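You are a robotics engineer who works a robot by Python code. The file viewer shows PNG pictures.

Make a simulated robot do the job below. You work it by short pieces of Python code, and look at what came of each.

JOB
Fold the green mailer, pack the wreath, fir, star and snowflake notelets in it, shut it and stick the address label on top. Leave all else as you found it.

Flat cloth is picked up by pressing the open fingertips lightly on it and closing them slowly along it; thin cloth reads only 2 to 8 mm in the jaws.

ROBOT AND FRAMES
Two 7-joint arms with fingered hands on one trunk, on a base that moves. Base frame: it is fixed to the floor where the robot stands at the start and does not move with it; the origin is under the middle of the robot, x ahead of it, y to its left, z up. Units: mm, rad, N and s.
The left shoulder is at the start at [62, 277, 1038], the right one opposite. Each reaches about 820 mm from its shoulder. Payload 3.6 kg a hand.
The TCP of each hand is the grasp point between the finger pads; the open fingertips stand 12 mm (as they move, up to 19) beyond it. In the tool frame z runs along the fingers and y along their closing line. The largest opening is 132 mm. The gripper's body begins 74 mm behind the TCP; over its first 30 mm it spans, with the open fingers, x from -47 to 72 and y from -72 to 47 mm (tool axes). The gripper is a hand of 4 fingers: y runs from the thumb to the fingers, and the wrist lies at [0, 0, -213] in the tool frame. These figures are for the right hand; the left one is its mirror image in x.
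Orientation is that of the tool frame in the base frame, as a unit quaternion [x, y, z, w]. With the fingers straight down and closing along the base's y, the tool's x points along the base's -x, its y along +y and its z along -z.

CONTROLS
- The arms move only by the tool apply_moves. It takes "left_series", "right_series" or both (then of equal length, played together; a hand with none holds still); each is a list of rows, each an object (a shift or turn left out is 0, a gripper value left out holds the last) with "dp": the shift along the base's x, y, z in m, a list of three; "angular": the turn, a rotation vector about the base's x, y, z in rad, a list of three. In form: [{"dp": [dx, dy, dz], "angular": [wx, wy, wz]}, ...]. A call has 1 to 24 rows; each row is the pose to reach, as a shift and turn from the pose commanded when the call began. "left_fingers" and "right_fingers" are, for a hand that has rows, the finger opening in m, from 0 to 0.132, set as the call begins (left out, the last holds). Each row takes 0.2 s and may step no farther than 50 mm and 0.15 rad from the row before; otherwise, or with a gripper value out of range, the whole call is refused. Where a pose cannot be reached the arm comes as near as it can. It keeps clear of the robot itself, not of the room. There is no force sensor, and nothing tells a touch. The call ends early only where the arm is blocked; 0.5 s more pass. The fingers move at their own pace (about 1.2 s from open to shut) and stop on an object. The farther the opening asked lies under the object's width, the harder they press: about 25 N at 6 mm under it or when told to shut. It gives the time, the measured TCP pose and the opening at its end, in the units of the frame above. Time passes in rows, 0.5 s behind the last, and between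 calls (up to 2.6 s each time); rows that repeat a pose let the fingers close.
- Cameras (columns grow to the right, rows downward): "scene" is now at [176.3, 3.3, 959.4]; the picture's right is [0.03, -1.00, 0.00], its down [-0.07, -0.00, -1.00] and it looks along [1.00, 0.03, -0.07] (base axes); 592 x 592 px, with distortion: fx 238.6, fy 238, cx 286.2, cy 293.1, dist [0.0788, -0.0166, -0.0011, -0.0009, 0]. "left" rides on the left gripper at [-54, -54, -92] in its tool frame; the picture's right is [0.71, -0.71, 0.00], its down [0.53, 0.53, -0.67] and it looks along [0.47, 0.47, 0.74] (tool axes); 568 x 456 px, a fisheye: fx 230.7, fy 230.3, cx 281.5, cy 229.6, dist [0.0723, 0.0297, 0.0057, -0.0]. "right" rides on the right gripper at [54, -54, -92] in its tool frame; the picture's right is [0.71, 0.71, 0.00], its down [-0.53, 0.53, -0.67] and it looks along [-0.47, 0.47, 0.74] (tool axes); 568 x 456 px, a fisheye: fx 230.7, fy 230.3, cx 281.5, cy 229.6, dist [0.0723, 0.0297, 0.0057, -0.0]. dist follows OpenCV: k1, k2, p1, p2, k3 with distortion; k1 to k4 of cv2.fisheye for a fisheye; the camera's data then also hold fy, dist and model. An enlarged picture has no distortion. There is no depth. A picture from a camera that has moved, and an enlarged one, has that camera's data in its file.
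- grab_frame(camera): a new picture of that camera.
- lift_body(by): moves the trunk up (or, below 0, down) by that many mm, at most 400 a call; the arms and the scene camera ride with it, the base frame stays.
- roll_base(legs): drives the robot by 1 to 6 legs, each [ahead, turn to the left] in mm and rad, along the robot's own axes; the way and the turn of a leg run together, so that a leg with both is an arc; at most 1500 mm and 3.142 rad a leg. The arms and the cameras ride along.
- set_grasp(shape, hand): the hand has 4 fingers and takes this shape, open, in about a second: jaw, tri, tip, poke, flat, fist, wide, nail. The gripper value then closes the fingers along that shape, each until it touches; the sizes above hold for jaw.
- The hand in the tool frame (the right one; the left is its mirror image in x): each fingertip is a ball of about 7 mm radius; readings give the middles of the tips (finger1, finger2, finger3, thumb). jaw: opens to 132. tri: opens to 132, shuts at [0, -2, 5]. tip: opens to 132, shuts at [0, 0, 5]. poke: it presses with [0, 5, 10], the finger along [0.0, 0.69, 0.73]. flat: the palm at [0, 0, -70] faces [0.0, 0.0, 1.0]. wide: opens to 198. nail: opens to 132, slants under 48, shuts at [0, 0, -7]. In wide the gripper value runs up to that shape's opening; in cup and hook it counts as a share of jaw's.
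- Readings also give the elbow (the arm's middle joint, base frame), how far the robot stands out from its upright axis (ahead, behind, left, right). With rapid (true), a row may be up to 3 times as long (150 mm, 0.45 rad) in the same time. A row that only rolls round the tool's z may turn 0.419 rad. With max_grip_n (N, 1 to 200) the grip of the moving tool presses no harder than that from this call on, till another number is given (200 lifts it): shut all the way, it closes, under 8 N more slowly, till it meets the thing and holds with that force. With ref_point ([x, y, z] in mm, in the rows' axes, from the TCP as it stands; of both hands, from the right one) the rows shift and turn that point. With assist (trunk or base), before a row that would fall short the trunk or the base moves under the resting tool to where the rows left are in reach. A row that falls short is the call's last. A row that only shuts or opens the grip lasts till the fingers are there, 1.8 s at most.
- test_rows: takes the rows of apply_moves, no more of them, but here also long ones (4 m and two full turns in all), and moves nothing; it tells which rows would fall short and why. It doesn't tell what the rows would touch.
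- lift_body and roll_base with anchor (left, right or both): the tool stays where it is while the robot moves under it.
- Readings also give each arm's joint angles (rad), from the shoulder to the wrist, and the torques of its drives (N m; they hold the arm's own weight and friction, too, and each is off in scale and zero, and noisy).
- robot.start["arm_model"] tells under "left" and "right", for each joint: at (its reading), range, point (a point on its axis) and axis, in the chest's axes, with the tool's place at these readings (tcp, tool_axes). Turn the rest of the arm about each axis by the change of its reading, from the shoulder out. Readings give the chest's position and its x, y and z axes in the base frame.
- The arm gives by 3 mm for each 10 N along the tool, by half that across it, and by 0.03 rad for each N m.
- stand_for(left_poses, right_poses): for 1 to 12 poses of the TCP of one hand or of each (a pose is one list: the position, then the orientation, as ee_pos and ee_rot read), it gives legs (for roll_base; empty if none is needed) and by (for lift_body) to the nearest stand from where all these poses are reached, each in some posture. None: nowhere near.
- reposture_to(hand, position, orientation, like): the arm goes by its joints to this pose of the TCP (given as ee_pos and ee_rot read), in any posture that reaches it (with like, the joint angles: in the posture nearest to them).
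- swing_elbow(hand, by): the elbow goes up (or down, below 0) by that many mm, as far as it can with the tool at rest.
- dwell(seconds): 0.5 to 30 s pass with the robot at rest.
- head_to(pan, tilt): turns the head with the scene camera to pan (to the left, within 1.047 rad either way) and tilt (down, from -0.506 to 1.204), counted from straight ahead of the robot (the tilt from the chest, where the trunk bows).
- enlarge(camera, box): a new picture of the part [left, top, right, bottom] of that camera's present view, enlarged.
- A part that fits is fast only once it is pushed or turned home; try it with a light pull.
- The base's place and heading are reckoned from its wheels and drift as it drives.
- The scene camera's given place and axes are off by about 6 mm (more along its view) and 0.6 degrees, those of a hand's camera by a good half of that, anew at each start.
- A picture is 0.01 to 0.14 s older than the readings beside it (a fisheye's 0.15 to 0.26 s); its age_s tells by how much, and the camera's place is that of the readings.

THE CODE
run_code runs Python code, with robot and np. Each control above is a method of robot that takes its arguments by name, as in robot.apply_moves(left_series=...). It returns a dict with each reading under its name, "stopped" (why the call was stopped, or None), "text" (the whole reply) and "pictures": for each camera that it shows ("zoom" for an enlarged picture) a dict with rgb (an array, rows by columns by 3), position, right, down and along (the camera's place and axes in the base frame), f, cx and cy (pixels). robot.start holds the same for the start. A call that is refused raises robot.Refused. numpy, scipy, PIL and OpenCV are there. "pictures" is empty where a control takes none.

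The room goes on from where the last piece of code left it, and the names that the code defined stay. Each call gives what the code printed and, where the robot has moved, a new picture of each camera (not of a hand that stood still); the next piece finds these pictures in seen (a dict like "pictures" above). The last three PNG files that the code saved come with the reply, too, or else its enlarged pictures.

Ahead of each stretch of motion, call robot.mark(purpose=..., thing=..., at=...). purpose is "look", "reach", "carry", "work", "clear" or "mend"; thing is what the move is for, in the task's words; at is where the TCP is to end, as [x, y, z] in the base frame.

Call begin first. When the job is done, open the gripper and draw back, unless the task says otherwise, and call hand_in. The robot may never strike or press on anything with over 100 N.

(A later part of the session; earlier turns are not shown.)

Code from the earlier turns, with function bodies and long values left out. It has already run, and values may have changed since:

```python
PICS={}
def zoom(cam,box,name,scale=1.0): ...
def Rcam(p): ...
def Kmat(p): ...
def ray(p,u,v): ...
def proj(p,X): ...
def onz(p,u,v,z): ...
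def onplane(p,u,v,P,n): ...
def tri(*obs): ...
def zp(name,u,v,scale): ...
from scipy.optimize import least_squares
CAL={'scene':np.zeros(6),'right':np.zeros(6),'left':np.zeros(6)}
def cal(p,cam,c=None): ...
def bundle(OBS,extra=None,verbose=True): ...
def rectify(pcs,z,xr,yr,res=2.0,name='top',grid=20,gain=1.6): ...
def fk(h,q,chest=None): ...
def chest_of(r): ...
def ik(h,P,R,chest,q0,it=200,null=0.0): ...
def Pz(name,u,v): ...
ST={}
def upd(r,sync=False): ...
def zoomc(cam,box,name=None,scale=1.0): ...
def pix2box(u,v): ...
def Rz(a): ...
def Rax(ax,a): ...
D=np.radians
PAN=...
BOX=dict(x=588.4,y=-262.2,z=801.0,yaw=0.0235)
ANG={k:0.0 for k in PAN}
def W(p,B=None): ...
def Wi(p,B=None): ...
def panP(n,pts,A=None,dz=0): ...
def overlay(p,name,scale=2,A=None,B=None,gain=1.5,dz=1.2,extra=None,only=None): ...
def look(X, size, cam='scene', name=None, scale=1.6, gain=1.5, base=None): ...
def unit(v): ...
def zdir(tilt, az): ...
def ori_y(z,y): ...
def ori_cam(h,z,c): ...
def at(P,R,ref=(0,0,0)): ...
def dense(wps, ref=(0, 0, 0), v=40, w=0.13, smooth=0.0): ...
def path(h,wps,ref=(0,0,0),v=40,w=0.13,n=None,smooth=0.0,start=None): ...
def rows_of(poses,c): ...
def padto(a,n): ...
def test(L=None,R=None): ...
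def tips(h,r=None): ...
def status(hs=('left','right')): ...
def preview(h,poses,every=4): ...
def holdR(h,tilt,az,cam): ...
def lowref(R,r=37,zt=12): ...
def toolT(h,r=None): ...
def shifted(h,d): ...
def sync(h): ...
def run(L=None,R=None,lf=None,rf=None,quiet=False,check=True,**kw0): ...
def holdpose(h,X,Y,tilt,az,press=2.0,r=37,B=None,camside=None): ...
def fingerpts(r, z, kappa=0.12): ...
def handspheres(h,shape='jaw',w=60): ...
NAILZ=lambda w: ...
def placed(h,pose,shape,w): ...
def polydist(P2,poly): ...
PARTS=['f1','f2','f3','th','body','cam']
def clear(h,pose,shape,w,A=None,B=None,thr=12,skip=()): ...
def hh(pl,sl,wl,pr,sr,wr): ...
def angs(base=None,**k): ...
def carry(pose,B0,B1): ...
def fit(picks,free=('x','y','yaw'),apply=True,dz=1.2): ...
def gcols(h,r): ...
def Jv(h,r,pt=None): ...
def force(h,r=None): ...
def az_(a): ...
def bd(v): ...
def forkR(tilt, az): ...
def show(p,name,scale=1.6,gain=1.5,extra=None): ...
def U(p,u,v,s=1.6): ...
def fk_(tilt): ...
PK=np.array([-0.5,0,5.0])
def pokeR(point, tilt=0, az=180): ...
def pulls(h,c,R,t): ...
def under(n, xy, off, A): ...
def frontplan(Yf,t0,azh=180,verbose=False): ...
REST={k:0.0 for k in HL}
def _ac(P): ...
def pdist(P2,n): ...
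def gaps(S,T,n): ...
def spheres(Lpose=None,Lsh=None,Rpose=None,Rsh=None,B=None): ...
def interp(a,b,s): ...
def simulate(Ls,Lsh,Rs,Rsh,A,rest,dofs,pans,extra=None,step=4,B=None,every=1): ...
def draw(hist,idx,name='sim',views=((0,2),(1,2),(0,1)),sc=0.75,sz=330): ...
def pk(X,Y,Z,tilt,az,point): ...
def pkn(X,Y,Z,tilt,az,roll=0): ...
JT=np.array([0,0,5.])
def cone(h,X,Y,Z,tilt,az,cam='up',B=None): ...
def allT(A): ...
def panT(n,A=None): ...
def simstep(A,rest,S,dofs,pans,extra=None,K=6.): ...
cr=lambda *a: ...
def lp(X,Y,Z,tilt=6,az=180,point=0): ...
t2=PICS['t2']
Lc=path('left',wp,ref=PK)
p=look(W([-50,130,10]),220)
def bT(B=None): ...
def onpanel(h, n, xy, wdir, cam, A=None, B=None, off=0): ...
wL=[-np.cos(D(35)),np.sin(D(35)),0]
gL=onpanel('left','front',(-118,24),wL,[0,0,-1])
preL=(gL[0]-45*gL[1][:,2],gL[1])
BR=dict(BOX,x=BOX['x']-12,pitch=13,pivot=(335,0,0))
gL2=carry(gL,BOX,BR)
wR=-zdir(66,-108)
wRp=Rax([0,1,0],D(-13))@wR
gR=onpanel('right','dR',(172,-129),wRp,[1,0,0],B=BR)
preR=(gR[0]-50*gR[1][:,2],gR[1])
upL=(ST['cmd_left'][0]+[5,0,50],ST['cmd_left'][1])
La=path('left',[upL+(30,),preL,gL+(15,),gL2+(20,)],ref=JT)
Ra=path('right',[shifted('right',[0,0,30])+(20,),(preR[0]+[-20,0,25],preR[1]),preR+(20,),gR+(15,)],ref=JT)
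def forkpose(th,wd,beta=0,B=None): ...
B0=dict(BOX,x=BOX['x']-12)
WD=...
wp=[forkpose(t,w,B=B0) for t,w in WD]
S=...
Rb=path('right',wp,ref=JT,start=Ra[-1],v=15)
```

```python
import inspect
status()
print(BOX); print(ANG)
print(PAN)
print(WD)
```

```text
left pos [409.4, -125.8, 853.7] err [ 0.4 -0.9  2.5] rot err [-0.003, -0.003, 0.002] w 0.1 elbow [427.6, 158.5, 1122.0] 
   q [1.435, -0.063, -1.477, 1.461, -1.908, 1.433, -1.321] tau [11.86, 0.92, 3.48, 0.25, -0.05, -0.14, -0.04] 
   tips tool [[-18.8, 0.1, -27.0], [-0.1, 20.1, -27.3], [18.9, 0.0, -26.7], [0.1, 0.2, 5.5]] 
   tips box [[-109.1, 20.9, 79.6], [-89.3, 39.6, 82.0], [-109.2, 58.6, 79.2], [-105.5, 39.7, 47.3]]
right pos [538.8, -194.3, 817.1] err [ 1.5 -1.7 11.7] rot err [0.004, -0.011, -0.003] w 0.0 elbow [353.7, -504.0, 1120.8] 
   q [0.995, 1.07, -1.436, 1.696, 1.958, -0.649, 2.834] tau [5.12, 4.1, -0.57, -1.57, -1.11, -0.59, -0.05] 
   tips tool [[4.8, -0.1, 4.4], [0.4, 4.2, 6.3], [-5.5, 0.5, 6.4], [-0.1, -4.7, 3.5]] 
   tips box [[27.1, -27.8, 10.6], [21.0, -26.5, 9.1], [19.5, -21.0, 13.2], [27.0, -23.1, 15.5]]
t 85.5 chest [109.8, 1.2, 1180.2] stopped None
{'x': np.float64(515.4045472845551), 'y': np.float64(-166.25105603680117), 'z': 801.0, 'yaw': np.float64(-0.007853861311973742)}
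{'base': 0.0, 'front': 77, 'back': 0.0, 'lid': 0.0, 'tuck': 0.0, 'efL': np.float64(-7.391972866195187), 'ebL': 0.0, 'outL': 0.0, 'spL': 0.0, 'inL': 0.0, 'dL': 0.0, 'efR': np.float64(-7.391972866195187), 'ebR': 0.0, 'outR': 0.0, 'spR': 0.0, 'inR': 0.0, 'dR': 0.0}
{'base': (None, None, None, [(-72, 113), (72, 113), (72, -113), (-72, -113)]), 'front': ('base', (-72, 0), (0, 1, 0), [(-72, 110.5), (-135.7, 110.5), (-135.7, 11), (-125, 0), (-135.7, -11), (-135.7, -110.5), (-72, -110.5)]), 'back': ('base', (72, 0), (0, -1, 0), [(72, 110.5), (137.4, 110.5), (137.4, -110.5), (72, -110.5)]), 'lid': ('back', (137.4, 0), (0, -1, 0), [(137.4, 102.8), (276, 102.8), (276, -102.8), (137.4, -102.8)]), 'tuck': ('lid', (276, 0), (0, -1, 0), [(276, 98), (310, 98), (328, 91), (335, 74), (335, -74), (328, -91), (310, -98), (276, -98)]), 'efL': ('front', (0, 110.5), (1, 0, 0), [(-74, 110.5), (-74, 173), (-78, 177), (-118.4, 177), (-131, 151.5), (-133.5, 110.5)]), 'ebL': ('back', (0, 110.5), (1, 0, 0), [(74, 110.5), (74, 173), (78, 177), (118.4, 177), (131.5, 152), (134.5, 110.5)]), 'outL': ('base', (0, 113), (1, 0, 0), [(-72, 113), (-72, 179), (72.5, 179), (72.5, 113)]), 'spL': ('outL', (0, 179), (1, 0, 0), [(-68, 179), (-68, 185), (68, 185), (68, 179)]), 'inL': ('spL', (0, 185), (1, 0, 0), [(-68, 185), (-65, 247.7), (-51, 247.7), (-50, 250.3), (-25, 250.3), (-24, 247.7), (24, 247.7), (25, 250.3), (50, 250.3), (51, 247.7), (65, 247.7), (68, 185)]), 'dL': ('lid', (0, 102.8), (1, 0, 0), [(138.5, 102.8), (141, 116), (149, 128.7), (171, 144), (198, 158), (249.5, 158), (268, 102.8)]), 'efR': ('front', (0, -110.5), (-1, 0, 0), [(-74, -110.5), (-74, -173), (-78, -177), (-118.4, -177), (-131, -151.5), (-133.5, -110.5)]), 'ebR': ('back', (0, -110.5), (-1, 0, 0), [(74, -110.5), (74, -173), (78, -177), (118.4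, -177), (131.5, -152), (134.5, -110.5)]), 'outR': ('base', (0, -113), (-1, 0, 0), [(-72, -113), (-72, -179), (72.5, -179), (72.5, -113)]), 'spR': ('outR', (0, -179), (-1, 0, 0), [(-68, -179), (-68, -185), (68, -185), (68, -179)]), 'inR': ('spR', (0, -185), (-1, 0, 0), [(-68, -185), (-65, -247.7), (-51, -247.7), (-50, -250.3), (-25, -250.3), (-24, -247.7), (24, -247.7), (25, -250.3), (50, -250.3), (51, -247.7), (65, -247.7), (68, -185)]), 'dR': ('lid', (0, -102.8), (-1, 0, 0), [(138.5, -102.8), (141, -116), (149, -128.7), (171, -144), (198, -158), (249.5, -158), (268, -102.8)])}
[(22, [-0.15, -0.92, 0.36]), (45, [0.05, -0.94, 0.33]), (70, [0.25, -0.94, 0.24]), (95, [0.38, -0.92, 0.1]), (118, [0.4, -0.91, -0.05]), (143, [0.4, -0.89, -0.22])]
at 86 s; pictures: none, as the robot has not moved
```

```python
for nm in ['upL','preL','gL','gL2','preR','gR']:
    P,R=globals()[nm][:2]
    M=R.as_matrix() if hasattr(R,'as_matrix') else R
    print(nm,np.round(P,1),'box',np.round(Wi(P),1),'x',np.round(M[:,0],2),'y',np.round(M[:,1],2),'z',np.round(M[:,2],2), type(R))
print(B0,BR)
r=robot.grab_frame(camera='scene'); p=r['pictures']['scene']; overlay(cal(p,'scene') if False else p,'ov_scene',2)
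```

```text
upL [ 414.  -124.9  901.2] box [-101.8   40.5  100.2] x [ 0.  1. -0.] y [ 1.  -0.   0.1] z [ 0.1 -0.  -1. ] <class 'numpy.ndarray'>
preL [ 424.3 -112.9  885.7] box [-91.6  52.7  84.7] x [ 0.8  0.6 -0.2] y [ 0.6 -0.6  0.6] z [ 0.2 -0.6 -0.8] <class 'numpy.ndarray'>
gL [ 432.3 -138.7  849.8] box [-83.3  26.9  48.8] x [ 0.8  0.6 -0.2] y [ 0.6 -0.6  0.6] z [ 0.2 -0.6 -0.8] <class 'numpy.ndarray'>
gL2 [ 442.  -138.9  942.7] box [-73.6  26.8 141.7] x [ 0.7  0.6 -0.4] y [ 0.7 -0.6  0.4] z [-0.  -0.6 -0.8] <class 'numpy.ndarray'>
preR [ 662.7 -344.3  860. ] box [ 148.7 -176.9   59. ] x [ 0.5 -0.5 -0.7] y [-0.8 -0.  -0.6] z [ 0.3  0.9 -0.4] <class 'numpy.ndarray'>
gR [ 677.1 -301.   839.7] box [ 162.8 -133.4   38.7] x [ 0.5 -0.5 -0.7] y [-0.8 -0.  -0.6] z [ 0.3  0.9 -0.4] <class 'numpy.ndarray'>
{'x': np.float64(503.40454728455506), 'y': np.float64(-166.25105603680117), 'z': 801.0, 'yaw': np.float64(-0.007853861311973742)} {'x': np.float64(503.40454728455506), 'y': np.float64(-166.25105603680117), 'z': 801.0, 'yaw': np.float64(-0.007853861311973742), 'pitch': 13, 'pivot': (335, 0, 0)}
at 86 s; pictures: ov_scene.png
```

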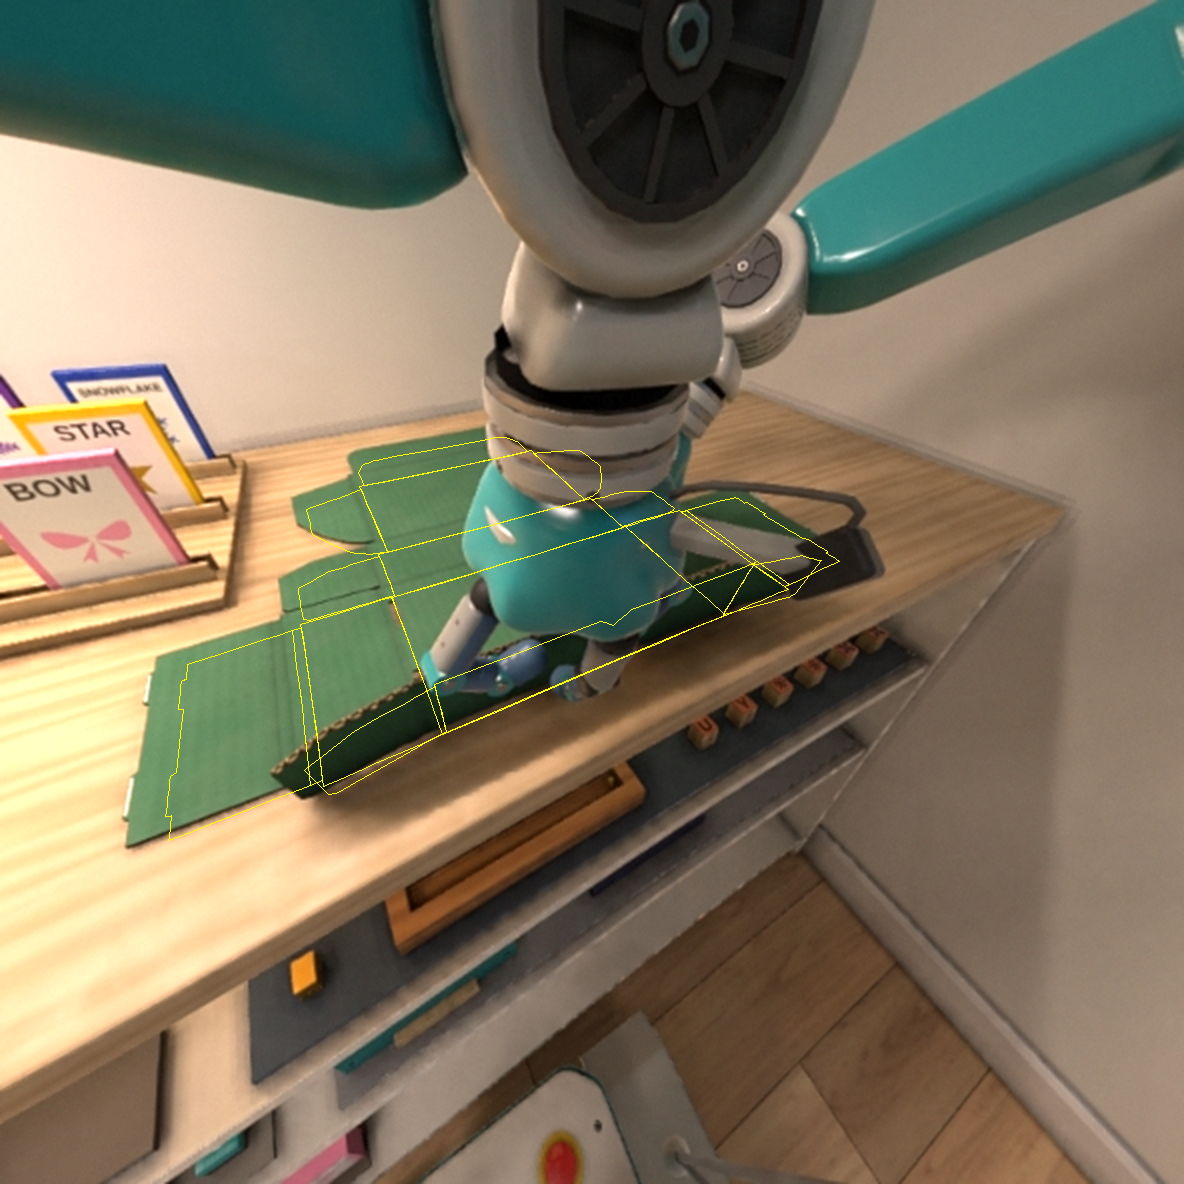

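```python
print({k:v for k,v in p.items() if k!='rgb'})
print(JT,PK,PARTS,CAL)
overlay(cal(p,'scene'),'ov_scene',2)
p2=look(W([100,0,0]),260,'scene',None); overlay(p2,'ov_z',1.6)
```

```text
{'position': array([ 258.8,  -42.6, 1062.2]), 'right': array([-0.5, -0.9, -0. ]), 'down': array([-0.6,  0.3, -0.8]), 'along': array([ 0.7, -0.4, -0.6]), 'f': 238.6, 'cx': 286.2, 'cy': 293.1, 'fy': 238.0, 'dist': array([ 0.1, -0. , -0. , -0. ,  0. ]), 'model': 'radial', 'age_s': 0.031}
[0. 0. 5.] [-0.5  0.   5. ] ['f1', 'f2', 'f3', 'th', 'body', 'cam'] {'scene': array([ 3.9,  4.4, 17.7, -0. ,  0. , -0. ]), 'right': array([ 0.9,  1. , -1.4,  0. ,  0. ,  0. ]), 'left': array([-0.6,  2. , -1. , -0. , -0. , -0. ])}
at 86 s; pictures: ov_scene.png, ov_z.png
```

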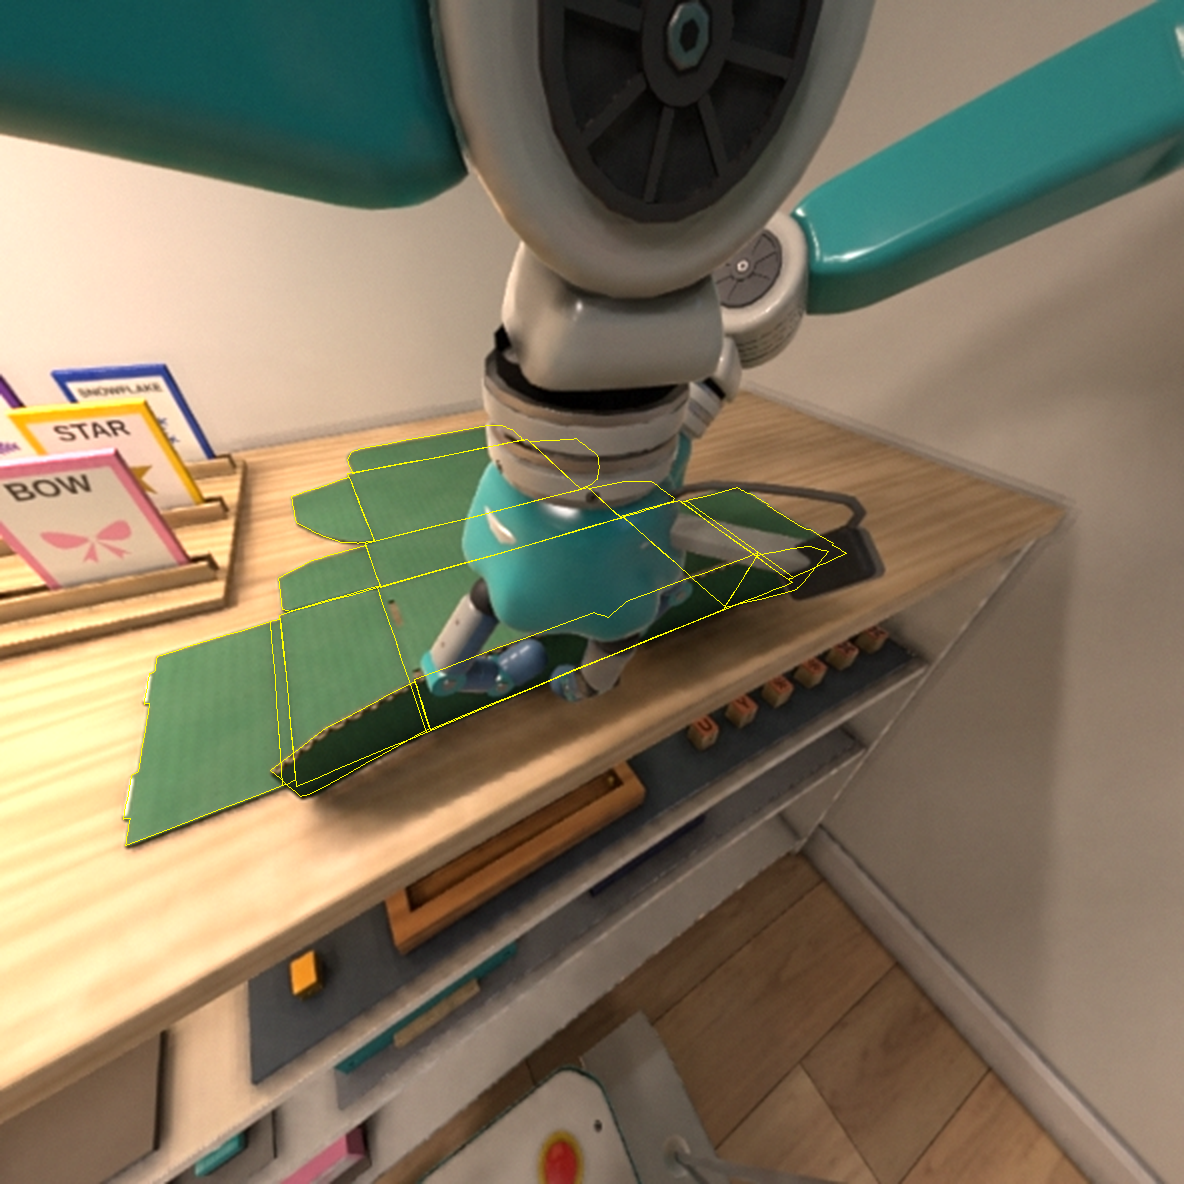

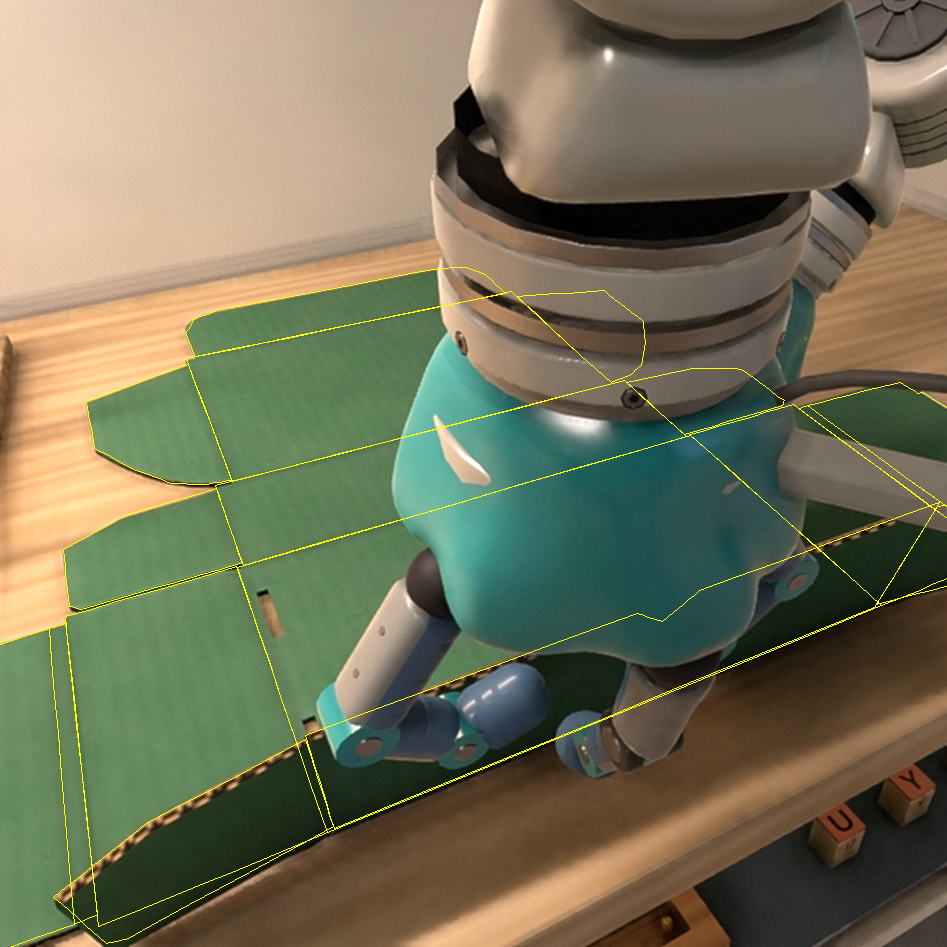

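```python
L1=path('left',[upL],v=30)
R0=ST['cmd_right']
upR=(R0[0]+np.array([5,-15,50]),R0[1])
Rp=path('right',[upR,preR],v=40,smooth=0.6)
L2=path('left',[preL],start=upL,v=20)
print(len(L1),len(Rp),len(L2))
preview('right',Rp,2)
for q in Rp: print(Wi(q[0]).round(), clear('right',q,'jaw',30), round(float((placed('right',q,'jaw',34)[:,2]-placed('right',q,'jaw',34)[:,3]).min()-800),1))
print('L open at upL',clear('left',upL,'jaw',132), hh(upL,'jaw',132,R0,'jaw',0))
for w in (132,80,34): print(w,clear('left',preL,'jaw',w))
for w in (36,30,10): print(w,clear('left',gL,'jaw',w))
```

```text
2 6 8
0 tcp [ 544. -206.  839.] q [1.02, 1.12, -1.41, 1.71, 2.0, -0.71, 2.82] elbow [ 348. -512. 1134.] wrist [ 540. -337. 1007.] err 0.0 0.0
2 tcp [ 586. -257.  857.] q [0.87, 1.15, -1.21, 1.5, 2.31, -0.8, 2.51] elbow [ 324. -526. 1116.] wrist [ 563. -414.  999.] err 0.0 0.0
4 tcp [ 637. -315.  859.] q [0.76, 1.04, -1.03, 1.1, 2.57, -1.01, 2.26] elbow [ 324. -512. 1079.] wrist [ 589. -493.  965.] err 0.0 0.0
5 tcp [ 663. -344.  860.] q [0.77, 0.94, -0.97, 0.82, 2.66, -1.16, 2.18] elbow [ 338. -491. 1062.] wrist [ 601. -529.  947.] err 0.0 0.0
[ 29. -39.  38.] {} 17.6
[ 46. -62.  54.] {} 32.4
[ 71. -90.  56.] {} 33.7
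[  97. -119.   57.] {} 33.7
[ 123. -148.   58.] {} 33.7
[ 149. -177.   59.] {} 30.6
L open at upL {} (75.3, 'f2', 'f3')
132 {}
80 {}
34 {'front:f3': 10.9, 'front:th': 10.9}
36 {'front:f1': 9.2, 'front:f2': 9.2, 'front:f3': 9.2, 'front:th': 9.2}
30 {'front:f1': 7.1, 'front:f2': 7.1, 'front:f3': 7.1, 'front:th': 7.1}
10 {'front:f1': -0.0, 'front:f2': -0.0, 'front:f3': -0.0, 'front:th': -0.0}
at 86 s; pictures: none, as the robot has not moved
```

```python
robot.mark(purpose='reach',thing='front wall of the green mailer',at=[float(x) for x in gL[0].round()])
r=run(L=L1,quiet=True)
r=robot.set_grasp(shape='jaw',hand='left'); upd(r)
L2=path('left',[preL],v=20,n=6)
Rp=path('right',[upR,preR],v=40,smooth=0.6)
r=run(L=L2,R=Rp,lf=36,rf=34,max_grip_n=30)
```

```text
2 rows: every row is in reach
8 rows: every row is in reach
left pos [424.9, -114.4, 886.5] err [ 0.6 -1.5  0.8] rot err [0.001, -0.002, 0.006] w 36.8 elbow [452.1, 282.8, 1127.1] 
   q [1.368, 0.339, -1.574, 1.953, -2.377, 0.883, -1.862] tau [12.49, 1.59, 3.66, 1.07, -0.36, -0.29, 0.06] 
   tips tool [[-24.4, 0.3, 4.6], [-0.3, 25.0, 4.5], [24.2, 0.2, 5.1], [0.4, -24.8, 5.2]] 
   tips box [[-108.8, 34.1, 87.7], [-75.3, 34.0, 95.8], [-71.0, 62.2, 75.9], [-104.5, 62.7, 67.5]]
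right pos [660.7, -344.9, 860.7] err [-2.  -0.6  0.7] rot err [-0.0, 0.003, 0.004] w 33.1 elbow [333.4, -492.9, 1049.8] 
   q [0.707, 0.906, -0.777, 0.84, 2.478, -1.197, 2.248] tau [14.82, 10.66, 5.75, -0.23, 0.77, 0.0, -0.11] 
   tips tool [[24.1, -0.3, 4.6], [-0.3, 24.2, 5.1], [-23.2, 0.2, 4.8], [0.0, -23.0, 5.4]] 
   tips box [[160.6, -185.4, 41.1], [128.3, -173.3, 43.7], [136.0, -161.9, 73.9], [166.9, -172.5, 70.9]]
t 90.2 chest [109.6, 0.5, 1182.0] stopped None
at 90 s; pictures: scene, right, left
```

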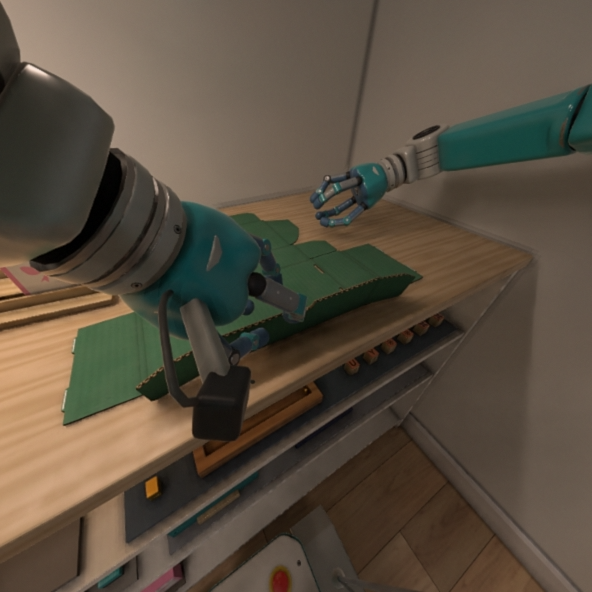

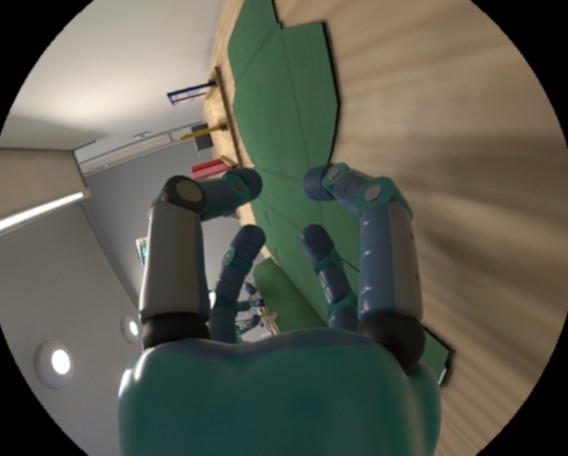

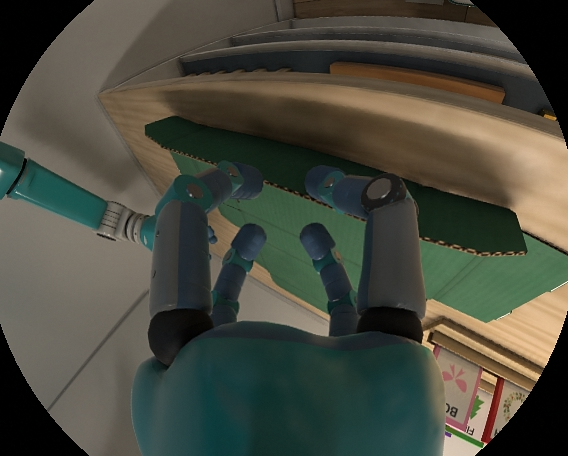

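```python
overlay(cal(seen['left'],'left'),'ovL',2,extra=tips('left'))
overlay(cal(seen['right'],'right'),'ovR',2,extra=tips('right'))
```

```text
at 90 s; pictures: ovL.png, ovR.png
```

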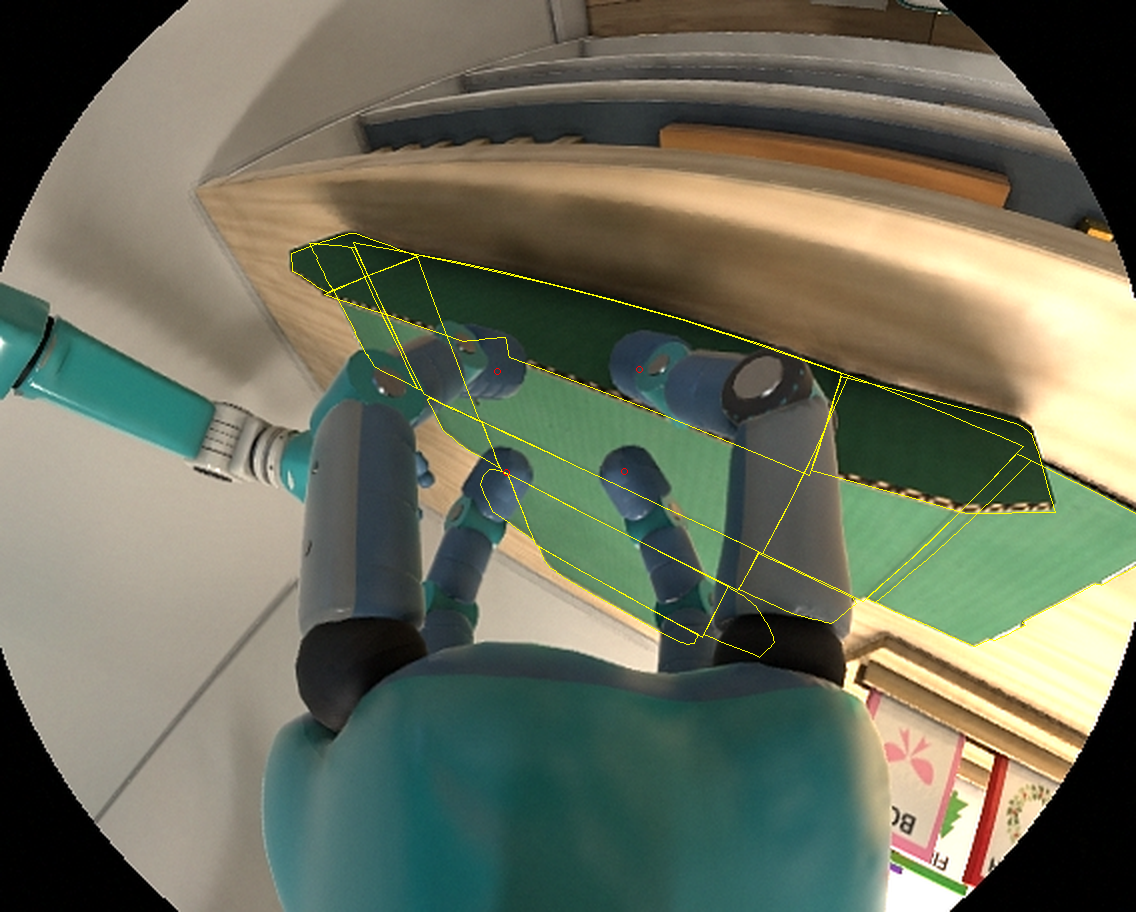

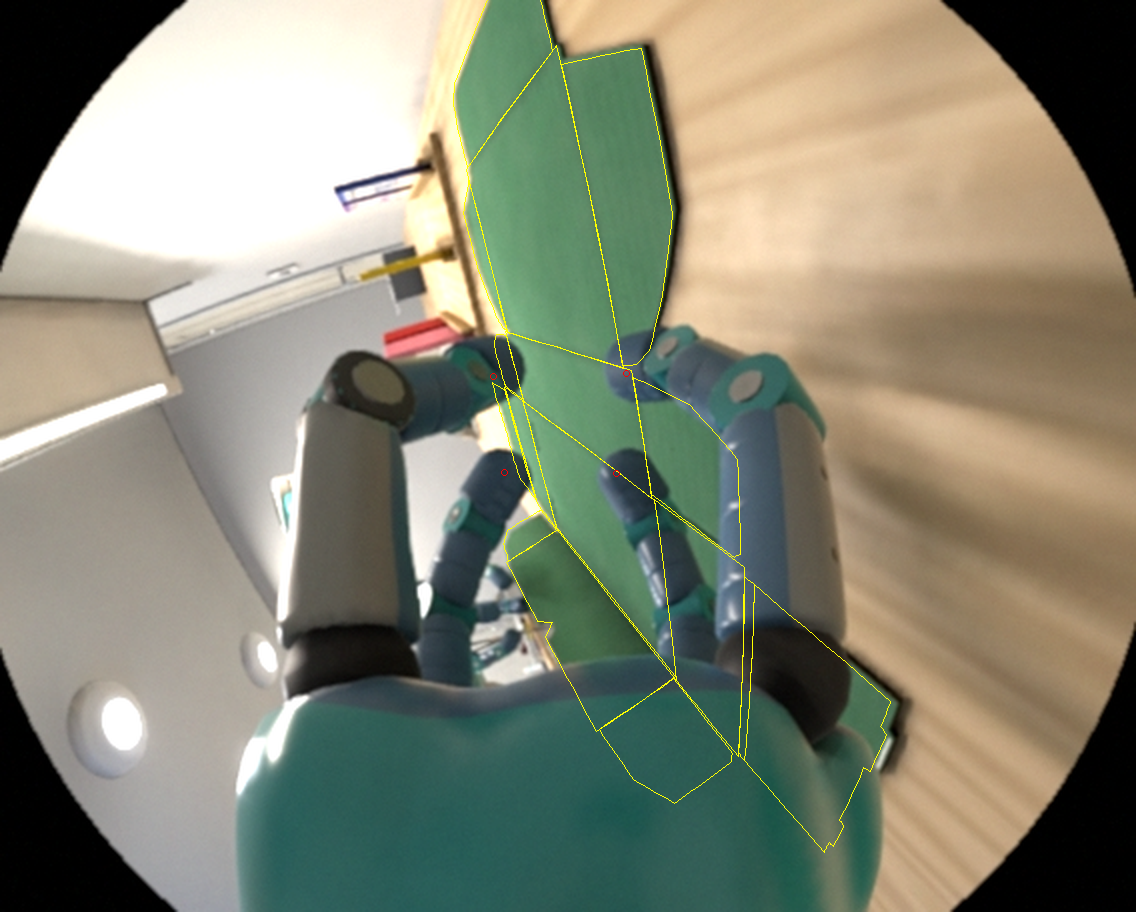

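```python
for s in (0.25,0.5,0.75,1,1.15):
    Bs=dict(BOX,x=BOX['x']-12*s,pitch=13*s,pivot=(335,0,0)); print(s,clear('right',preR,'jaw',34,B=Bs,thr=20))
Lg=path('left',[gL],v=14)
r=run(L=Lg,quiet=True)
r=run(L=[gL],lf=0,max_grip_n=30,check=False)
```

```text
0.25 {}
0.5 {'ebR:f2': 11.6}
0.75 {'ebR:f2': 2.8}
1 {'ebR:f2': 3.3}
1.15 {'ebR:f2': 8.2, 'ebR:f3': 17.6}
4 rows: every row is in reach
left pos [434.6, -137.9, 851.7] err [2.3 0.8 1.9] rot err [0.001, -0.002, 0.004] w 3.7 elbow [446.6, 257.1, 1103.7] 
   q [1.326, 0.241, -1.611, 1.789, -2.4, 0.82, -1.899] tau [12.76, 0.78, 3.93, 0.8, -0.25, -0.42, 0.02] 
   tips tool [[-6.6, 0.1, 4.0], [-0.7, 7.6, 4.1], [8.2, 0.2, 5.1], [0.0, -8.1, 4.7]] 
   tips box [[-85.3, 21.5, 49.1], [-76.2, 20.6, 51.8], [-73.6, 29.5, 44.8], [-85.0, 29.7, 42.5]]
t 93.3 chest [109.7, 0.5, 1182.0] stopped None
at 93 s; pictures: scene, left
```

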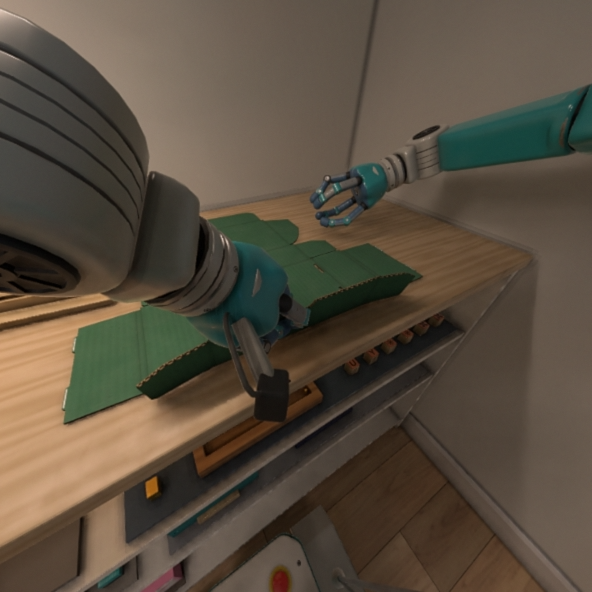

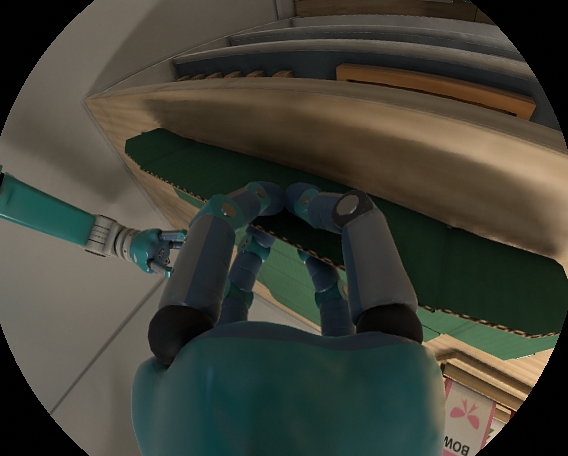

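```python
B00=dict(BOX)
def ramp(s,dx=-18): return dict(B00,x=B00['x']+dx*s,pitch=13*s,pivot=(335,0,0))
BR=ramp(1); B0={k:BR[k] for k in ('x','y','z','yaw')}
wps=[carry(gL,B00,ramp(s)) for s in (0.25,0.5,0.75,1)]
gL2=wps[-1]
for s in (0.5,0.75,1): print(s,clear('right',preR,'jaw',34,B=ramp(s),thr=20))
robot.mark(purpose='carry',thing='green mailer blank, lifted by its front wall',at=[float(x) for x in gL2[0].round()])
r=run(L=path('left',wps,v=16))
overlay(cal(r['pictures']['left'],'left'),'ovL',2,B=BR,extra=tips('left'))
pR=cal(robot.grab_frame(camera='right')['pictures']['right'],'right'); overlay(pR,'ovR',2,B=BR,extra=tips('right'))
pS=look(W([100,-80,40]),260,'scene',None); overlay(pS,'ov_z',1.6,B=BR)
```

```text
0.5 {'ebR:f2': 12.3}
0.75 {'ebR:f2': 5.2}
1 {'ebR:f2': 6.8}
6 rows: every row is in reach
left pos [438.0, -140.0, 943.8] err [ 2.  -1.1  1.1] rot err [0.003, 0.006, 0.001] w 3.2 elbow [463.1, 264.4, 1174.2] 
   q [1.506, 0.333, -1.463, 1.791, -1.817, 0.798, -2.115] tau [14.06, 3.33, 4.53, 0.2, -0.1, -0.5, 0.04] 
   tips tool [[-6.6, 0.1, 4.0], [-0.7, 7.6, 4.1], [6.6, -0.1, 4.9], [-0.2, -5.8, 5.2]] 
   tips box [[-82.2, 19.5, 142.3], [-72.7, 18.5, 142.8], [-73.1, 26.7, 136.0], [-81.9, 25.9, 136.3]]
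t 95.0 chest [109.6, 0.5, 1182.0] stopped None
Traceback (most recent call last):
  File "code85", line 10, in <module>
    overlay(cal(r['pictures']['left'],'left'),'ovL',2,B=BR,extra=tips('left'))
                ~~~~~~~~~~~~~^^^^^^^^
KeyError: 'left'
at 95 s; pictures: scene, left
```

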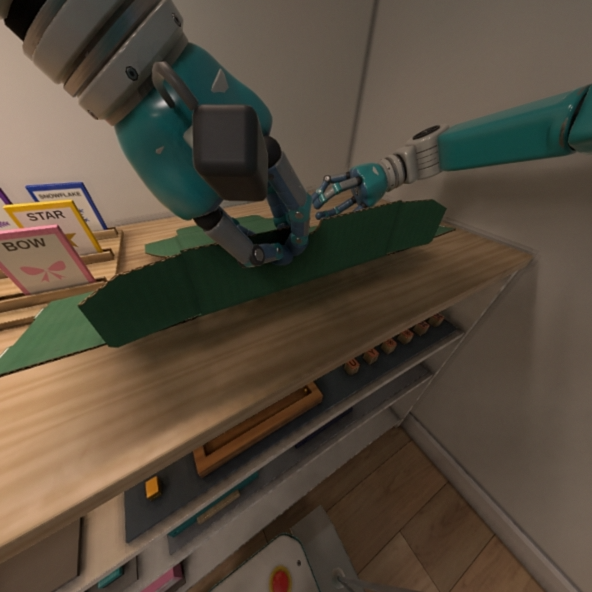

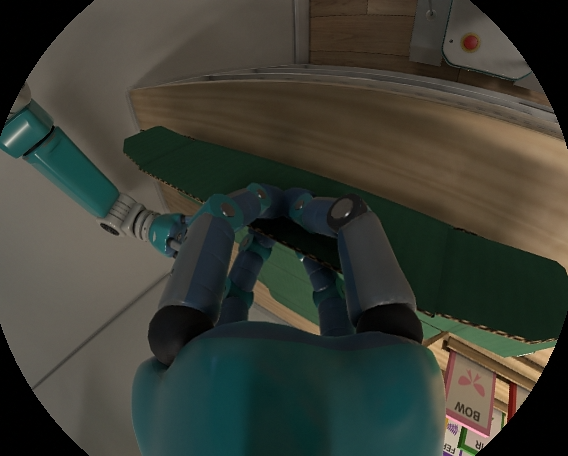

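```python
def G(cam): return cal(robot.grab_frame(camera=cam)['pictures'][cam],cam)
pL=G('left'); overlay(pL,'ovL',2,B=BR,extra=tips('left'))
pR=G('right'); overlay(pR,'ovR',2,B=BR,extra=tips('right'))
pS=look(W([100,-80,40]),300,'scene',None); overlay(pS,'ov_z',1.6,B=BR)
```

```text
at 95 s; pictures: ovL.png, ovR.png, ov_z.png
```

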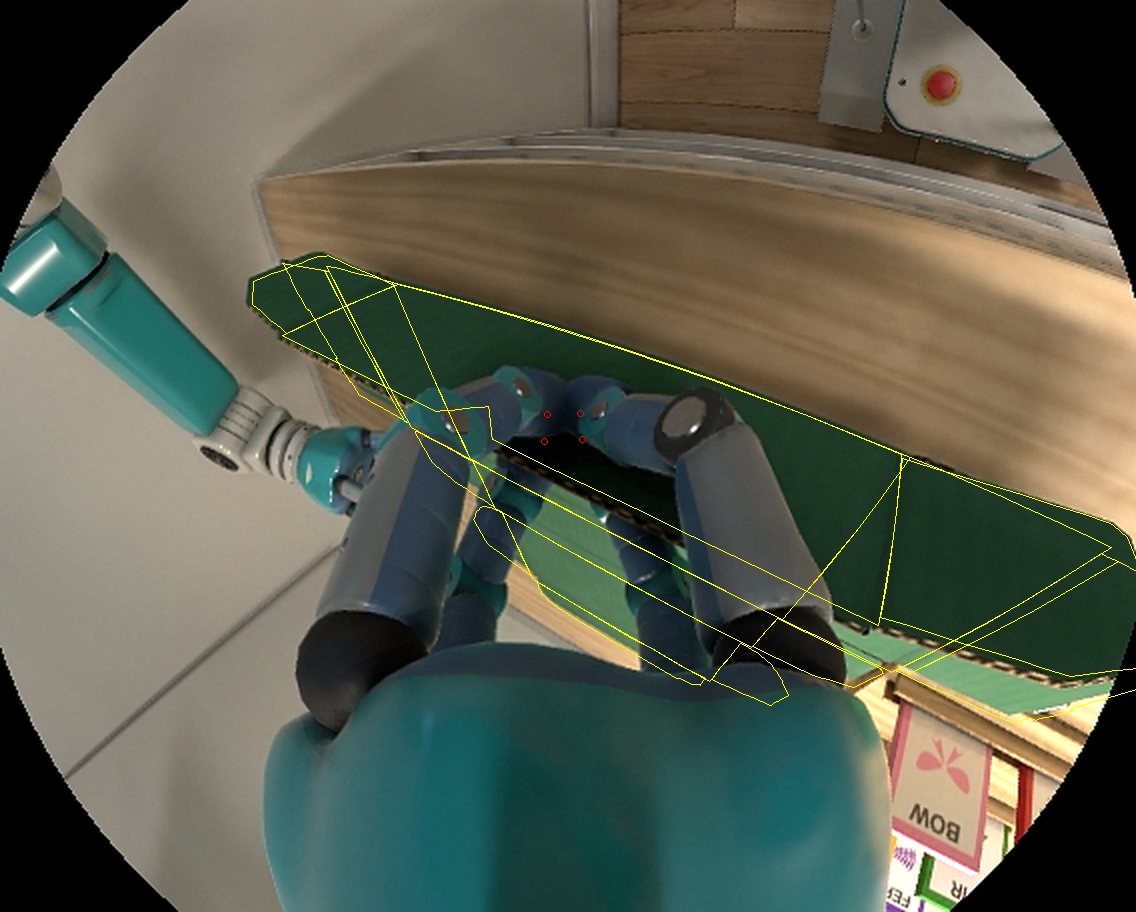

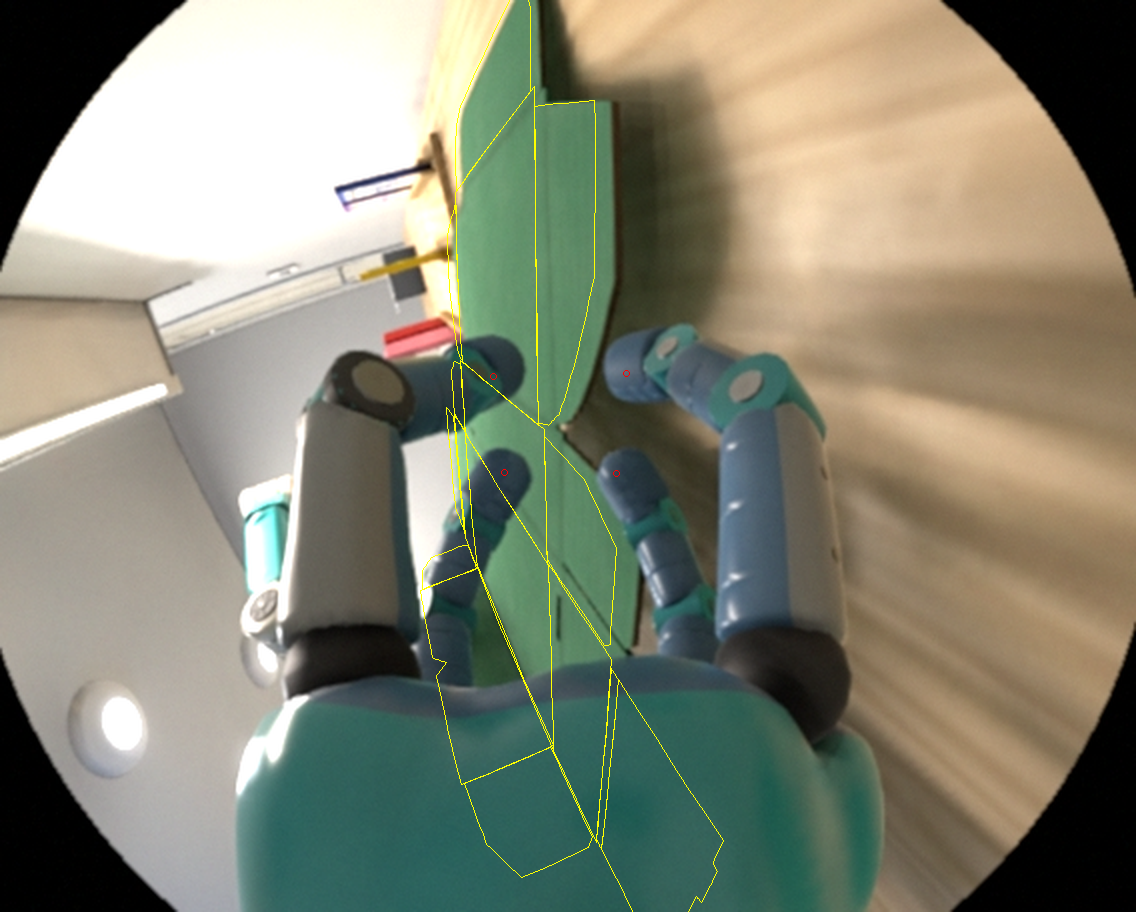

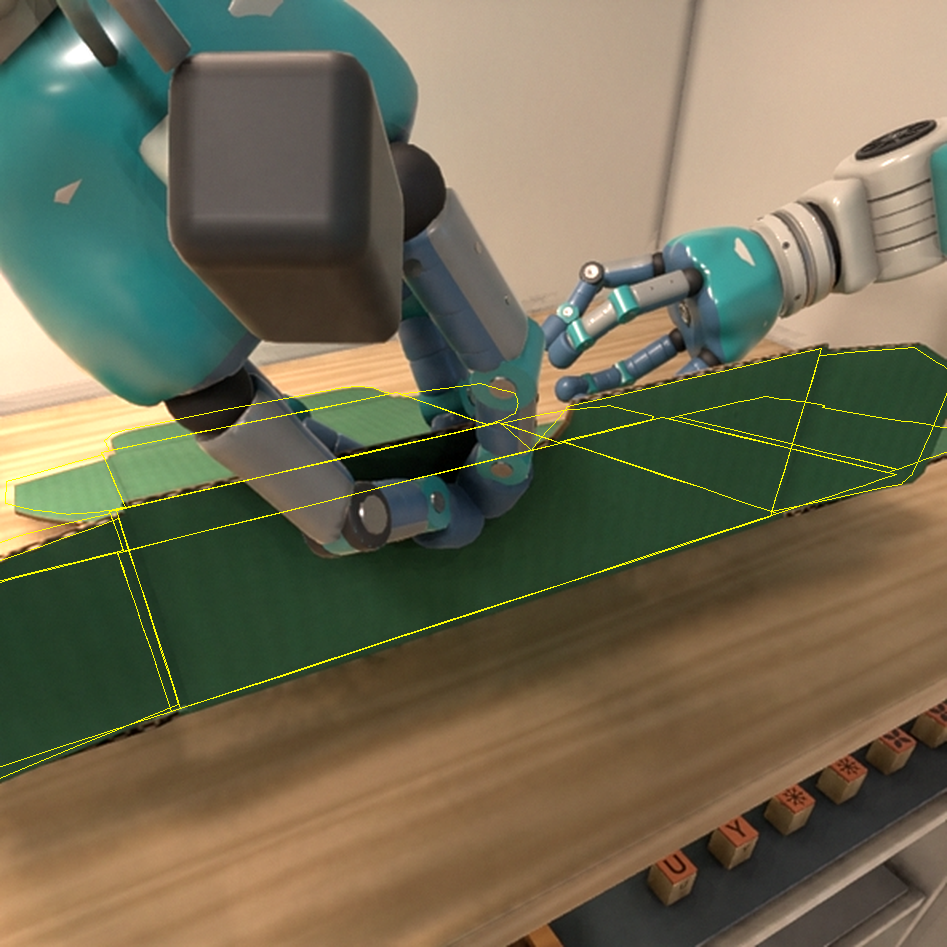

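```python
def fitB(picks,B,A,free,dz=1.2,prior=None):
    def mk(x):
        B2=dict(B);A2=dict(A)
        for k,v in zip(free,x): (A2 if k in A2 else B2)[k]=v
        return B2,A2
    x0=np.array([(A if k in A else B)[k] for k in free],float)
    def res(x):
        B2,A2=mk(x); r=[]
        for pk in picks:
            p,u,v,s,n,xy=pk[:6]; d=pk[6] if len(pk)>6 else dz
            X=W(panP(n,[xy],A2,d),B2)[0]; o,dr=ray(p,(u+.5)/s-.5,(v+.5)/s-.5); e=(X-o)-dr*((X-o)@dr); r+=list(e)
        pr=[(xx-x00)*(prior or {}).get(k,0) for k,xx,x00 in zip(free,x,x0)]
        return np.array(r+pr)
    s=least_squares(res,x0,x_scale=[0.01 if k=='yaw' else 1 for k in free]); B2,A2=mk(s.x)
    print({k:round(float(v),4 if k=='yaw' else 1) for k,v in zip(free,s.x)},'res mm',np.linalg.norm(s.fun[:3*len(picks)].reshape(-1,3),axis=1).round(1))
    return B2,A2
def repivot(B,pv):
    P=W(pv,B); q=P-Rz(B['yaw'])@np.array(pv,float); return dict(B,x=q[0],y=q[1],z=q[2],pivot=tuple(pv))
BF=repivot(BR,(-72,0,0)); print(BF)
pk=[(pR,613,102,2,'dR',(249.5,-158)),(pR,546,101,2,'dR',(268,-102.8)),(pR,563,562,2,'back',(73,-112)),(pR,563,427,2,'back',(137.4,-108)),(pR,628,650,2,'ebR',(74,-173)),
    (pS,15,513,1.6,'dL',(198,158)),(pS,17,484,1.6,'dL',(249.5,158))]
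BF2,AF2=fitB(pk,BF,ANG,('x','yaw','pitch','back','lid','dR','ebR'),prior={'x':0.5,'yaw':50,'dR':0.3,'ebR':0.3,'back':0.2,'lid':0.2})
overlay(pR,'ovR',2,B=BF2,A=AF2,extra=tips('right'))
print(W(panP('dR',[(172,-129)],AF2),BF2), W(panP('tuck',[(335,0),(276,0)],AF2),BF2))
```

```text
{'x': np.float64(507.83560919838254), 'y': np.float64(-166.33298183489597), 'z': np.float64(892.555079117953), 'yaw': np.float64(-0.007853861311973742), 'pitch': 13, 'pivot': (-72, 0, 0)}
{'x': 509.3, 'yaw': -0.0238, 'pitch': 15.8, 'back': 1.2, 'lid': 3.9, 'dR': 0.8, 'ebR': -0.8} res mm [0.3 1.6 0.1 0.8 2.2 1.5 0.6]
[[ 670.1 -299.2  830.8]] [[ 833.2 -174.   800.1]
 [ 775.2 -172.7  811.1]]
at 95 s; pictures: ovR.png
```

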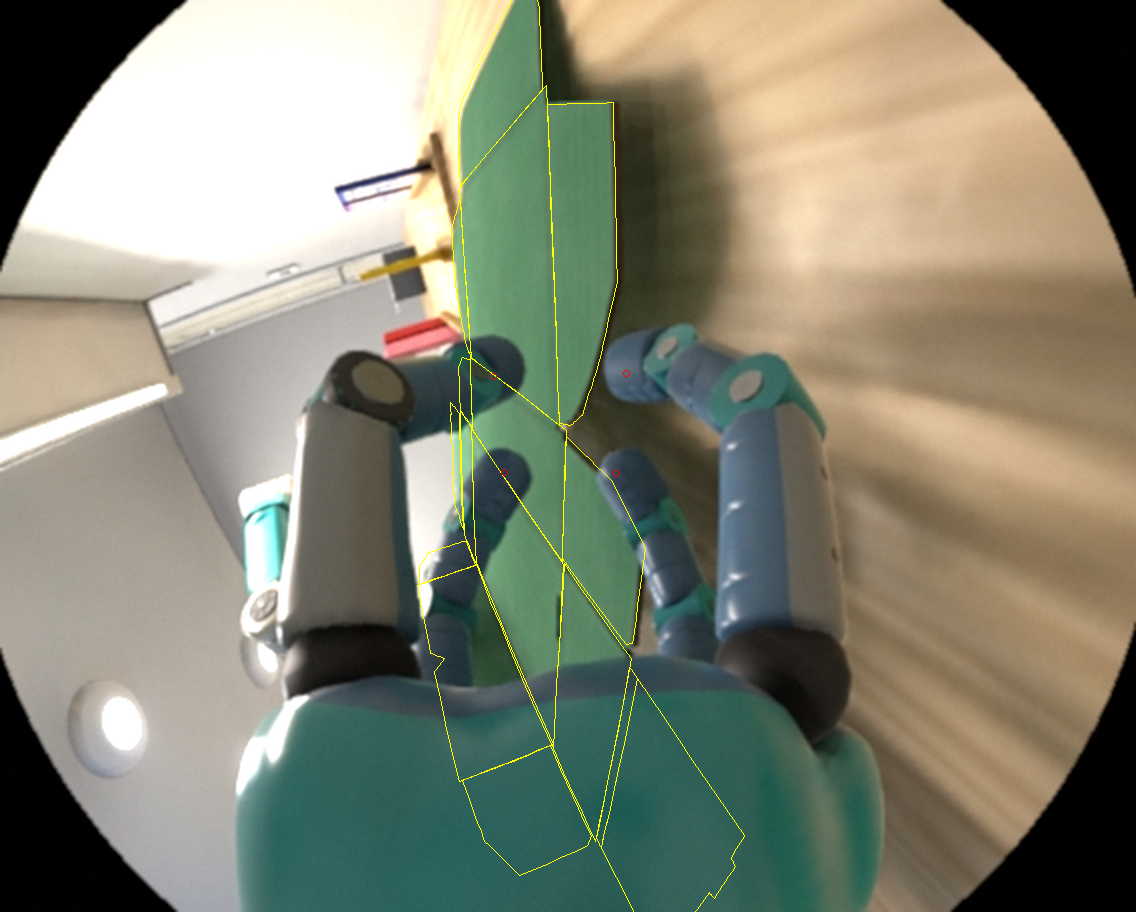

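```python
wd0=-(bT(BR)[0].T@gR[1][:,2]); print(wd0)
gR=onpanel('right','dR',(172,-129),wd0,[1,0,0],A=AF2,B=BF2)
def low(h,pose,shape,w):
    S=placed(h,pose,shape,w); d=S[:,2]-S[:,3]-799.7; i=d.argmin(); return round(float(d[i]),1),PARTS[int(S[i,4])]
Rp,tp=panT('dR',AF2); Rb,tb=bT(BF2); Mf=Rb@Rp
mid=(gR[0]+Mf@np.array([-4,-30,2]),gR[1])
Rin=path('right',[mid,gR],v=14,smooth=0.4)
for q in Rin: print(q[0].round(),clear('right',q,'jaw',34,A=AF2,B=BF2),low('right',q,'jaw',34))
print(clear('right',gR,'jaw',8,A=AF2,B=BF2))
preview('right',Rin,2)
S=placed('right',gR,'jaw',34); print(((S[:,:3]-tb)@Rb-tp)[[14,30,46,62]]@Rp)
```

```text
[-0.4 -0.9  0.3]
[ 663. -340.  850.] {'ebR:f2': 6.8} (21.2, 'f1')
[ 664. -335.  840.] {} (11.9, 'f1')
[ 665. -326.  835.] {'dR:f1': 7.7, 'dR:f3': 8.0, 'dR:th': 11.1} (7.5, 'f1')
[ 667. -315.  834.] {'ebR:f2': 8.3, 'dR:f1': 4.4, 'dR:f2': 10.0, 'dR:f3': 5.9, 'dR:th': 10.3} (6.3, 'f1')
[ 668. -303.  833.] {'lid:f3': 11.3, 'ebR:f2': 2.7, 'dR:f1': 5.1, 'dR:f2': 9.6, 'dR:f3': 5.1, 'dR:th': 9.6} (5.1, 'f1')
{'ebR:f2': 1.5, 'dR:f1': -2.3, 'dR:f2': -0.2, 'dR:f3': -2.3, 'dR:th': -0.2}
0 tcp [ 663. -340.  850.] q [0.7, 0.87, -0.78, 0.81, 2.47, -1.18, 2.21] elbow [ 333. -483. 1043.] wrist [ 599. -523.  936.] err 0.0 0.0
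2 tcp [ 665. -326.  835.] q [0.69, 0.84, -0.78, 0.81, 2.46, -1.13, 2.18] elbow [ 333. -476. 1034.] wrist [ 598. -508.  922.] err 0.1 0.0
4 tcp [ 668. -303.  833.] q [0.69, 0.82, -0.79, 0.86, 2.45, -1.07, 2.21] elbow [ 334. -472. 1030.] wrist [ 601. -486.  920.] err 0.0 0.0
[[ 187.8 -140.9  -13.6]
 [ 156.2 -129.3  -18.1]
 [ 156.2 -117.1   13.6]
 [ 187.8 -128.7   18.1]]
at 95 s; pictures: none, as the robot has not moved
```

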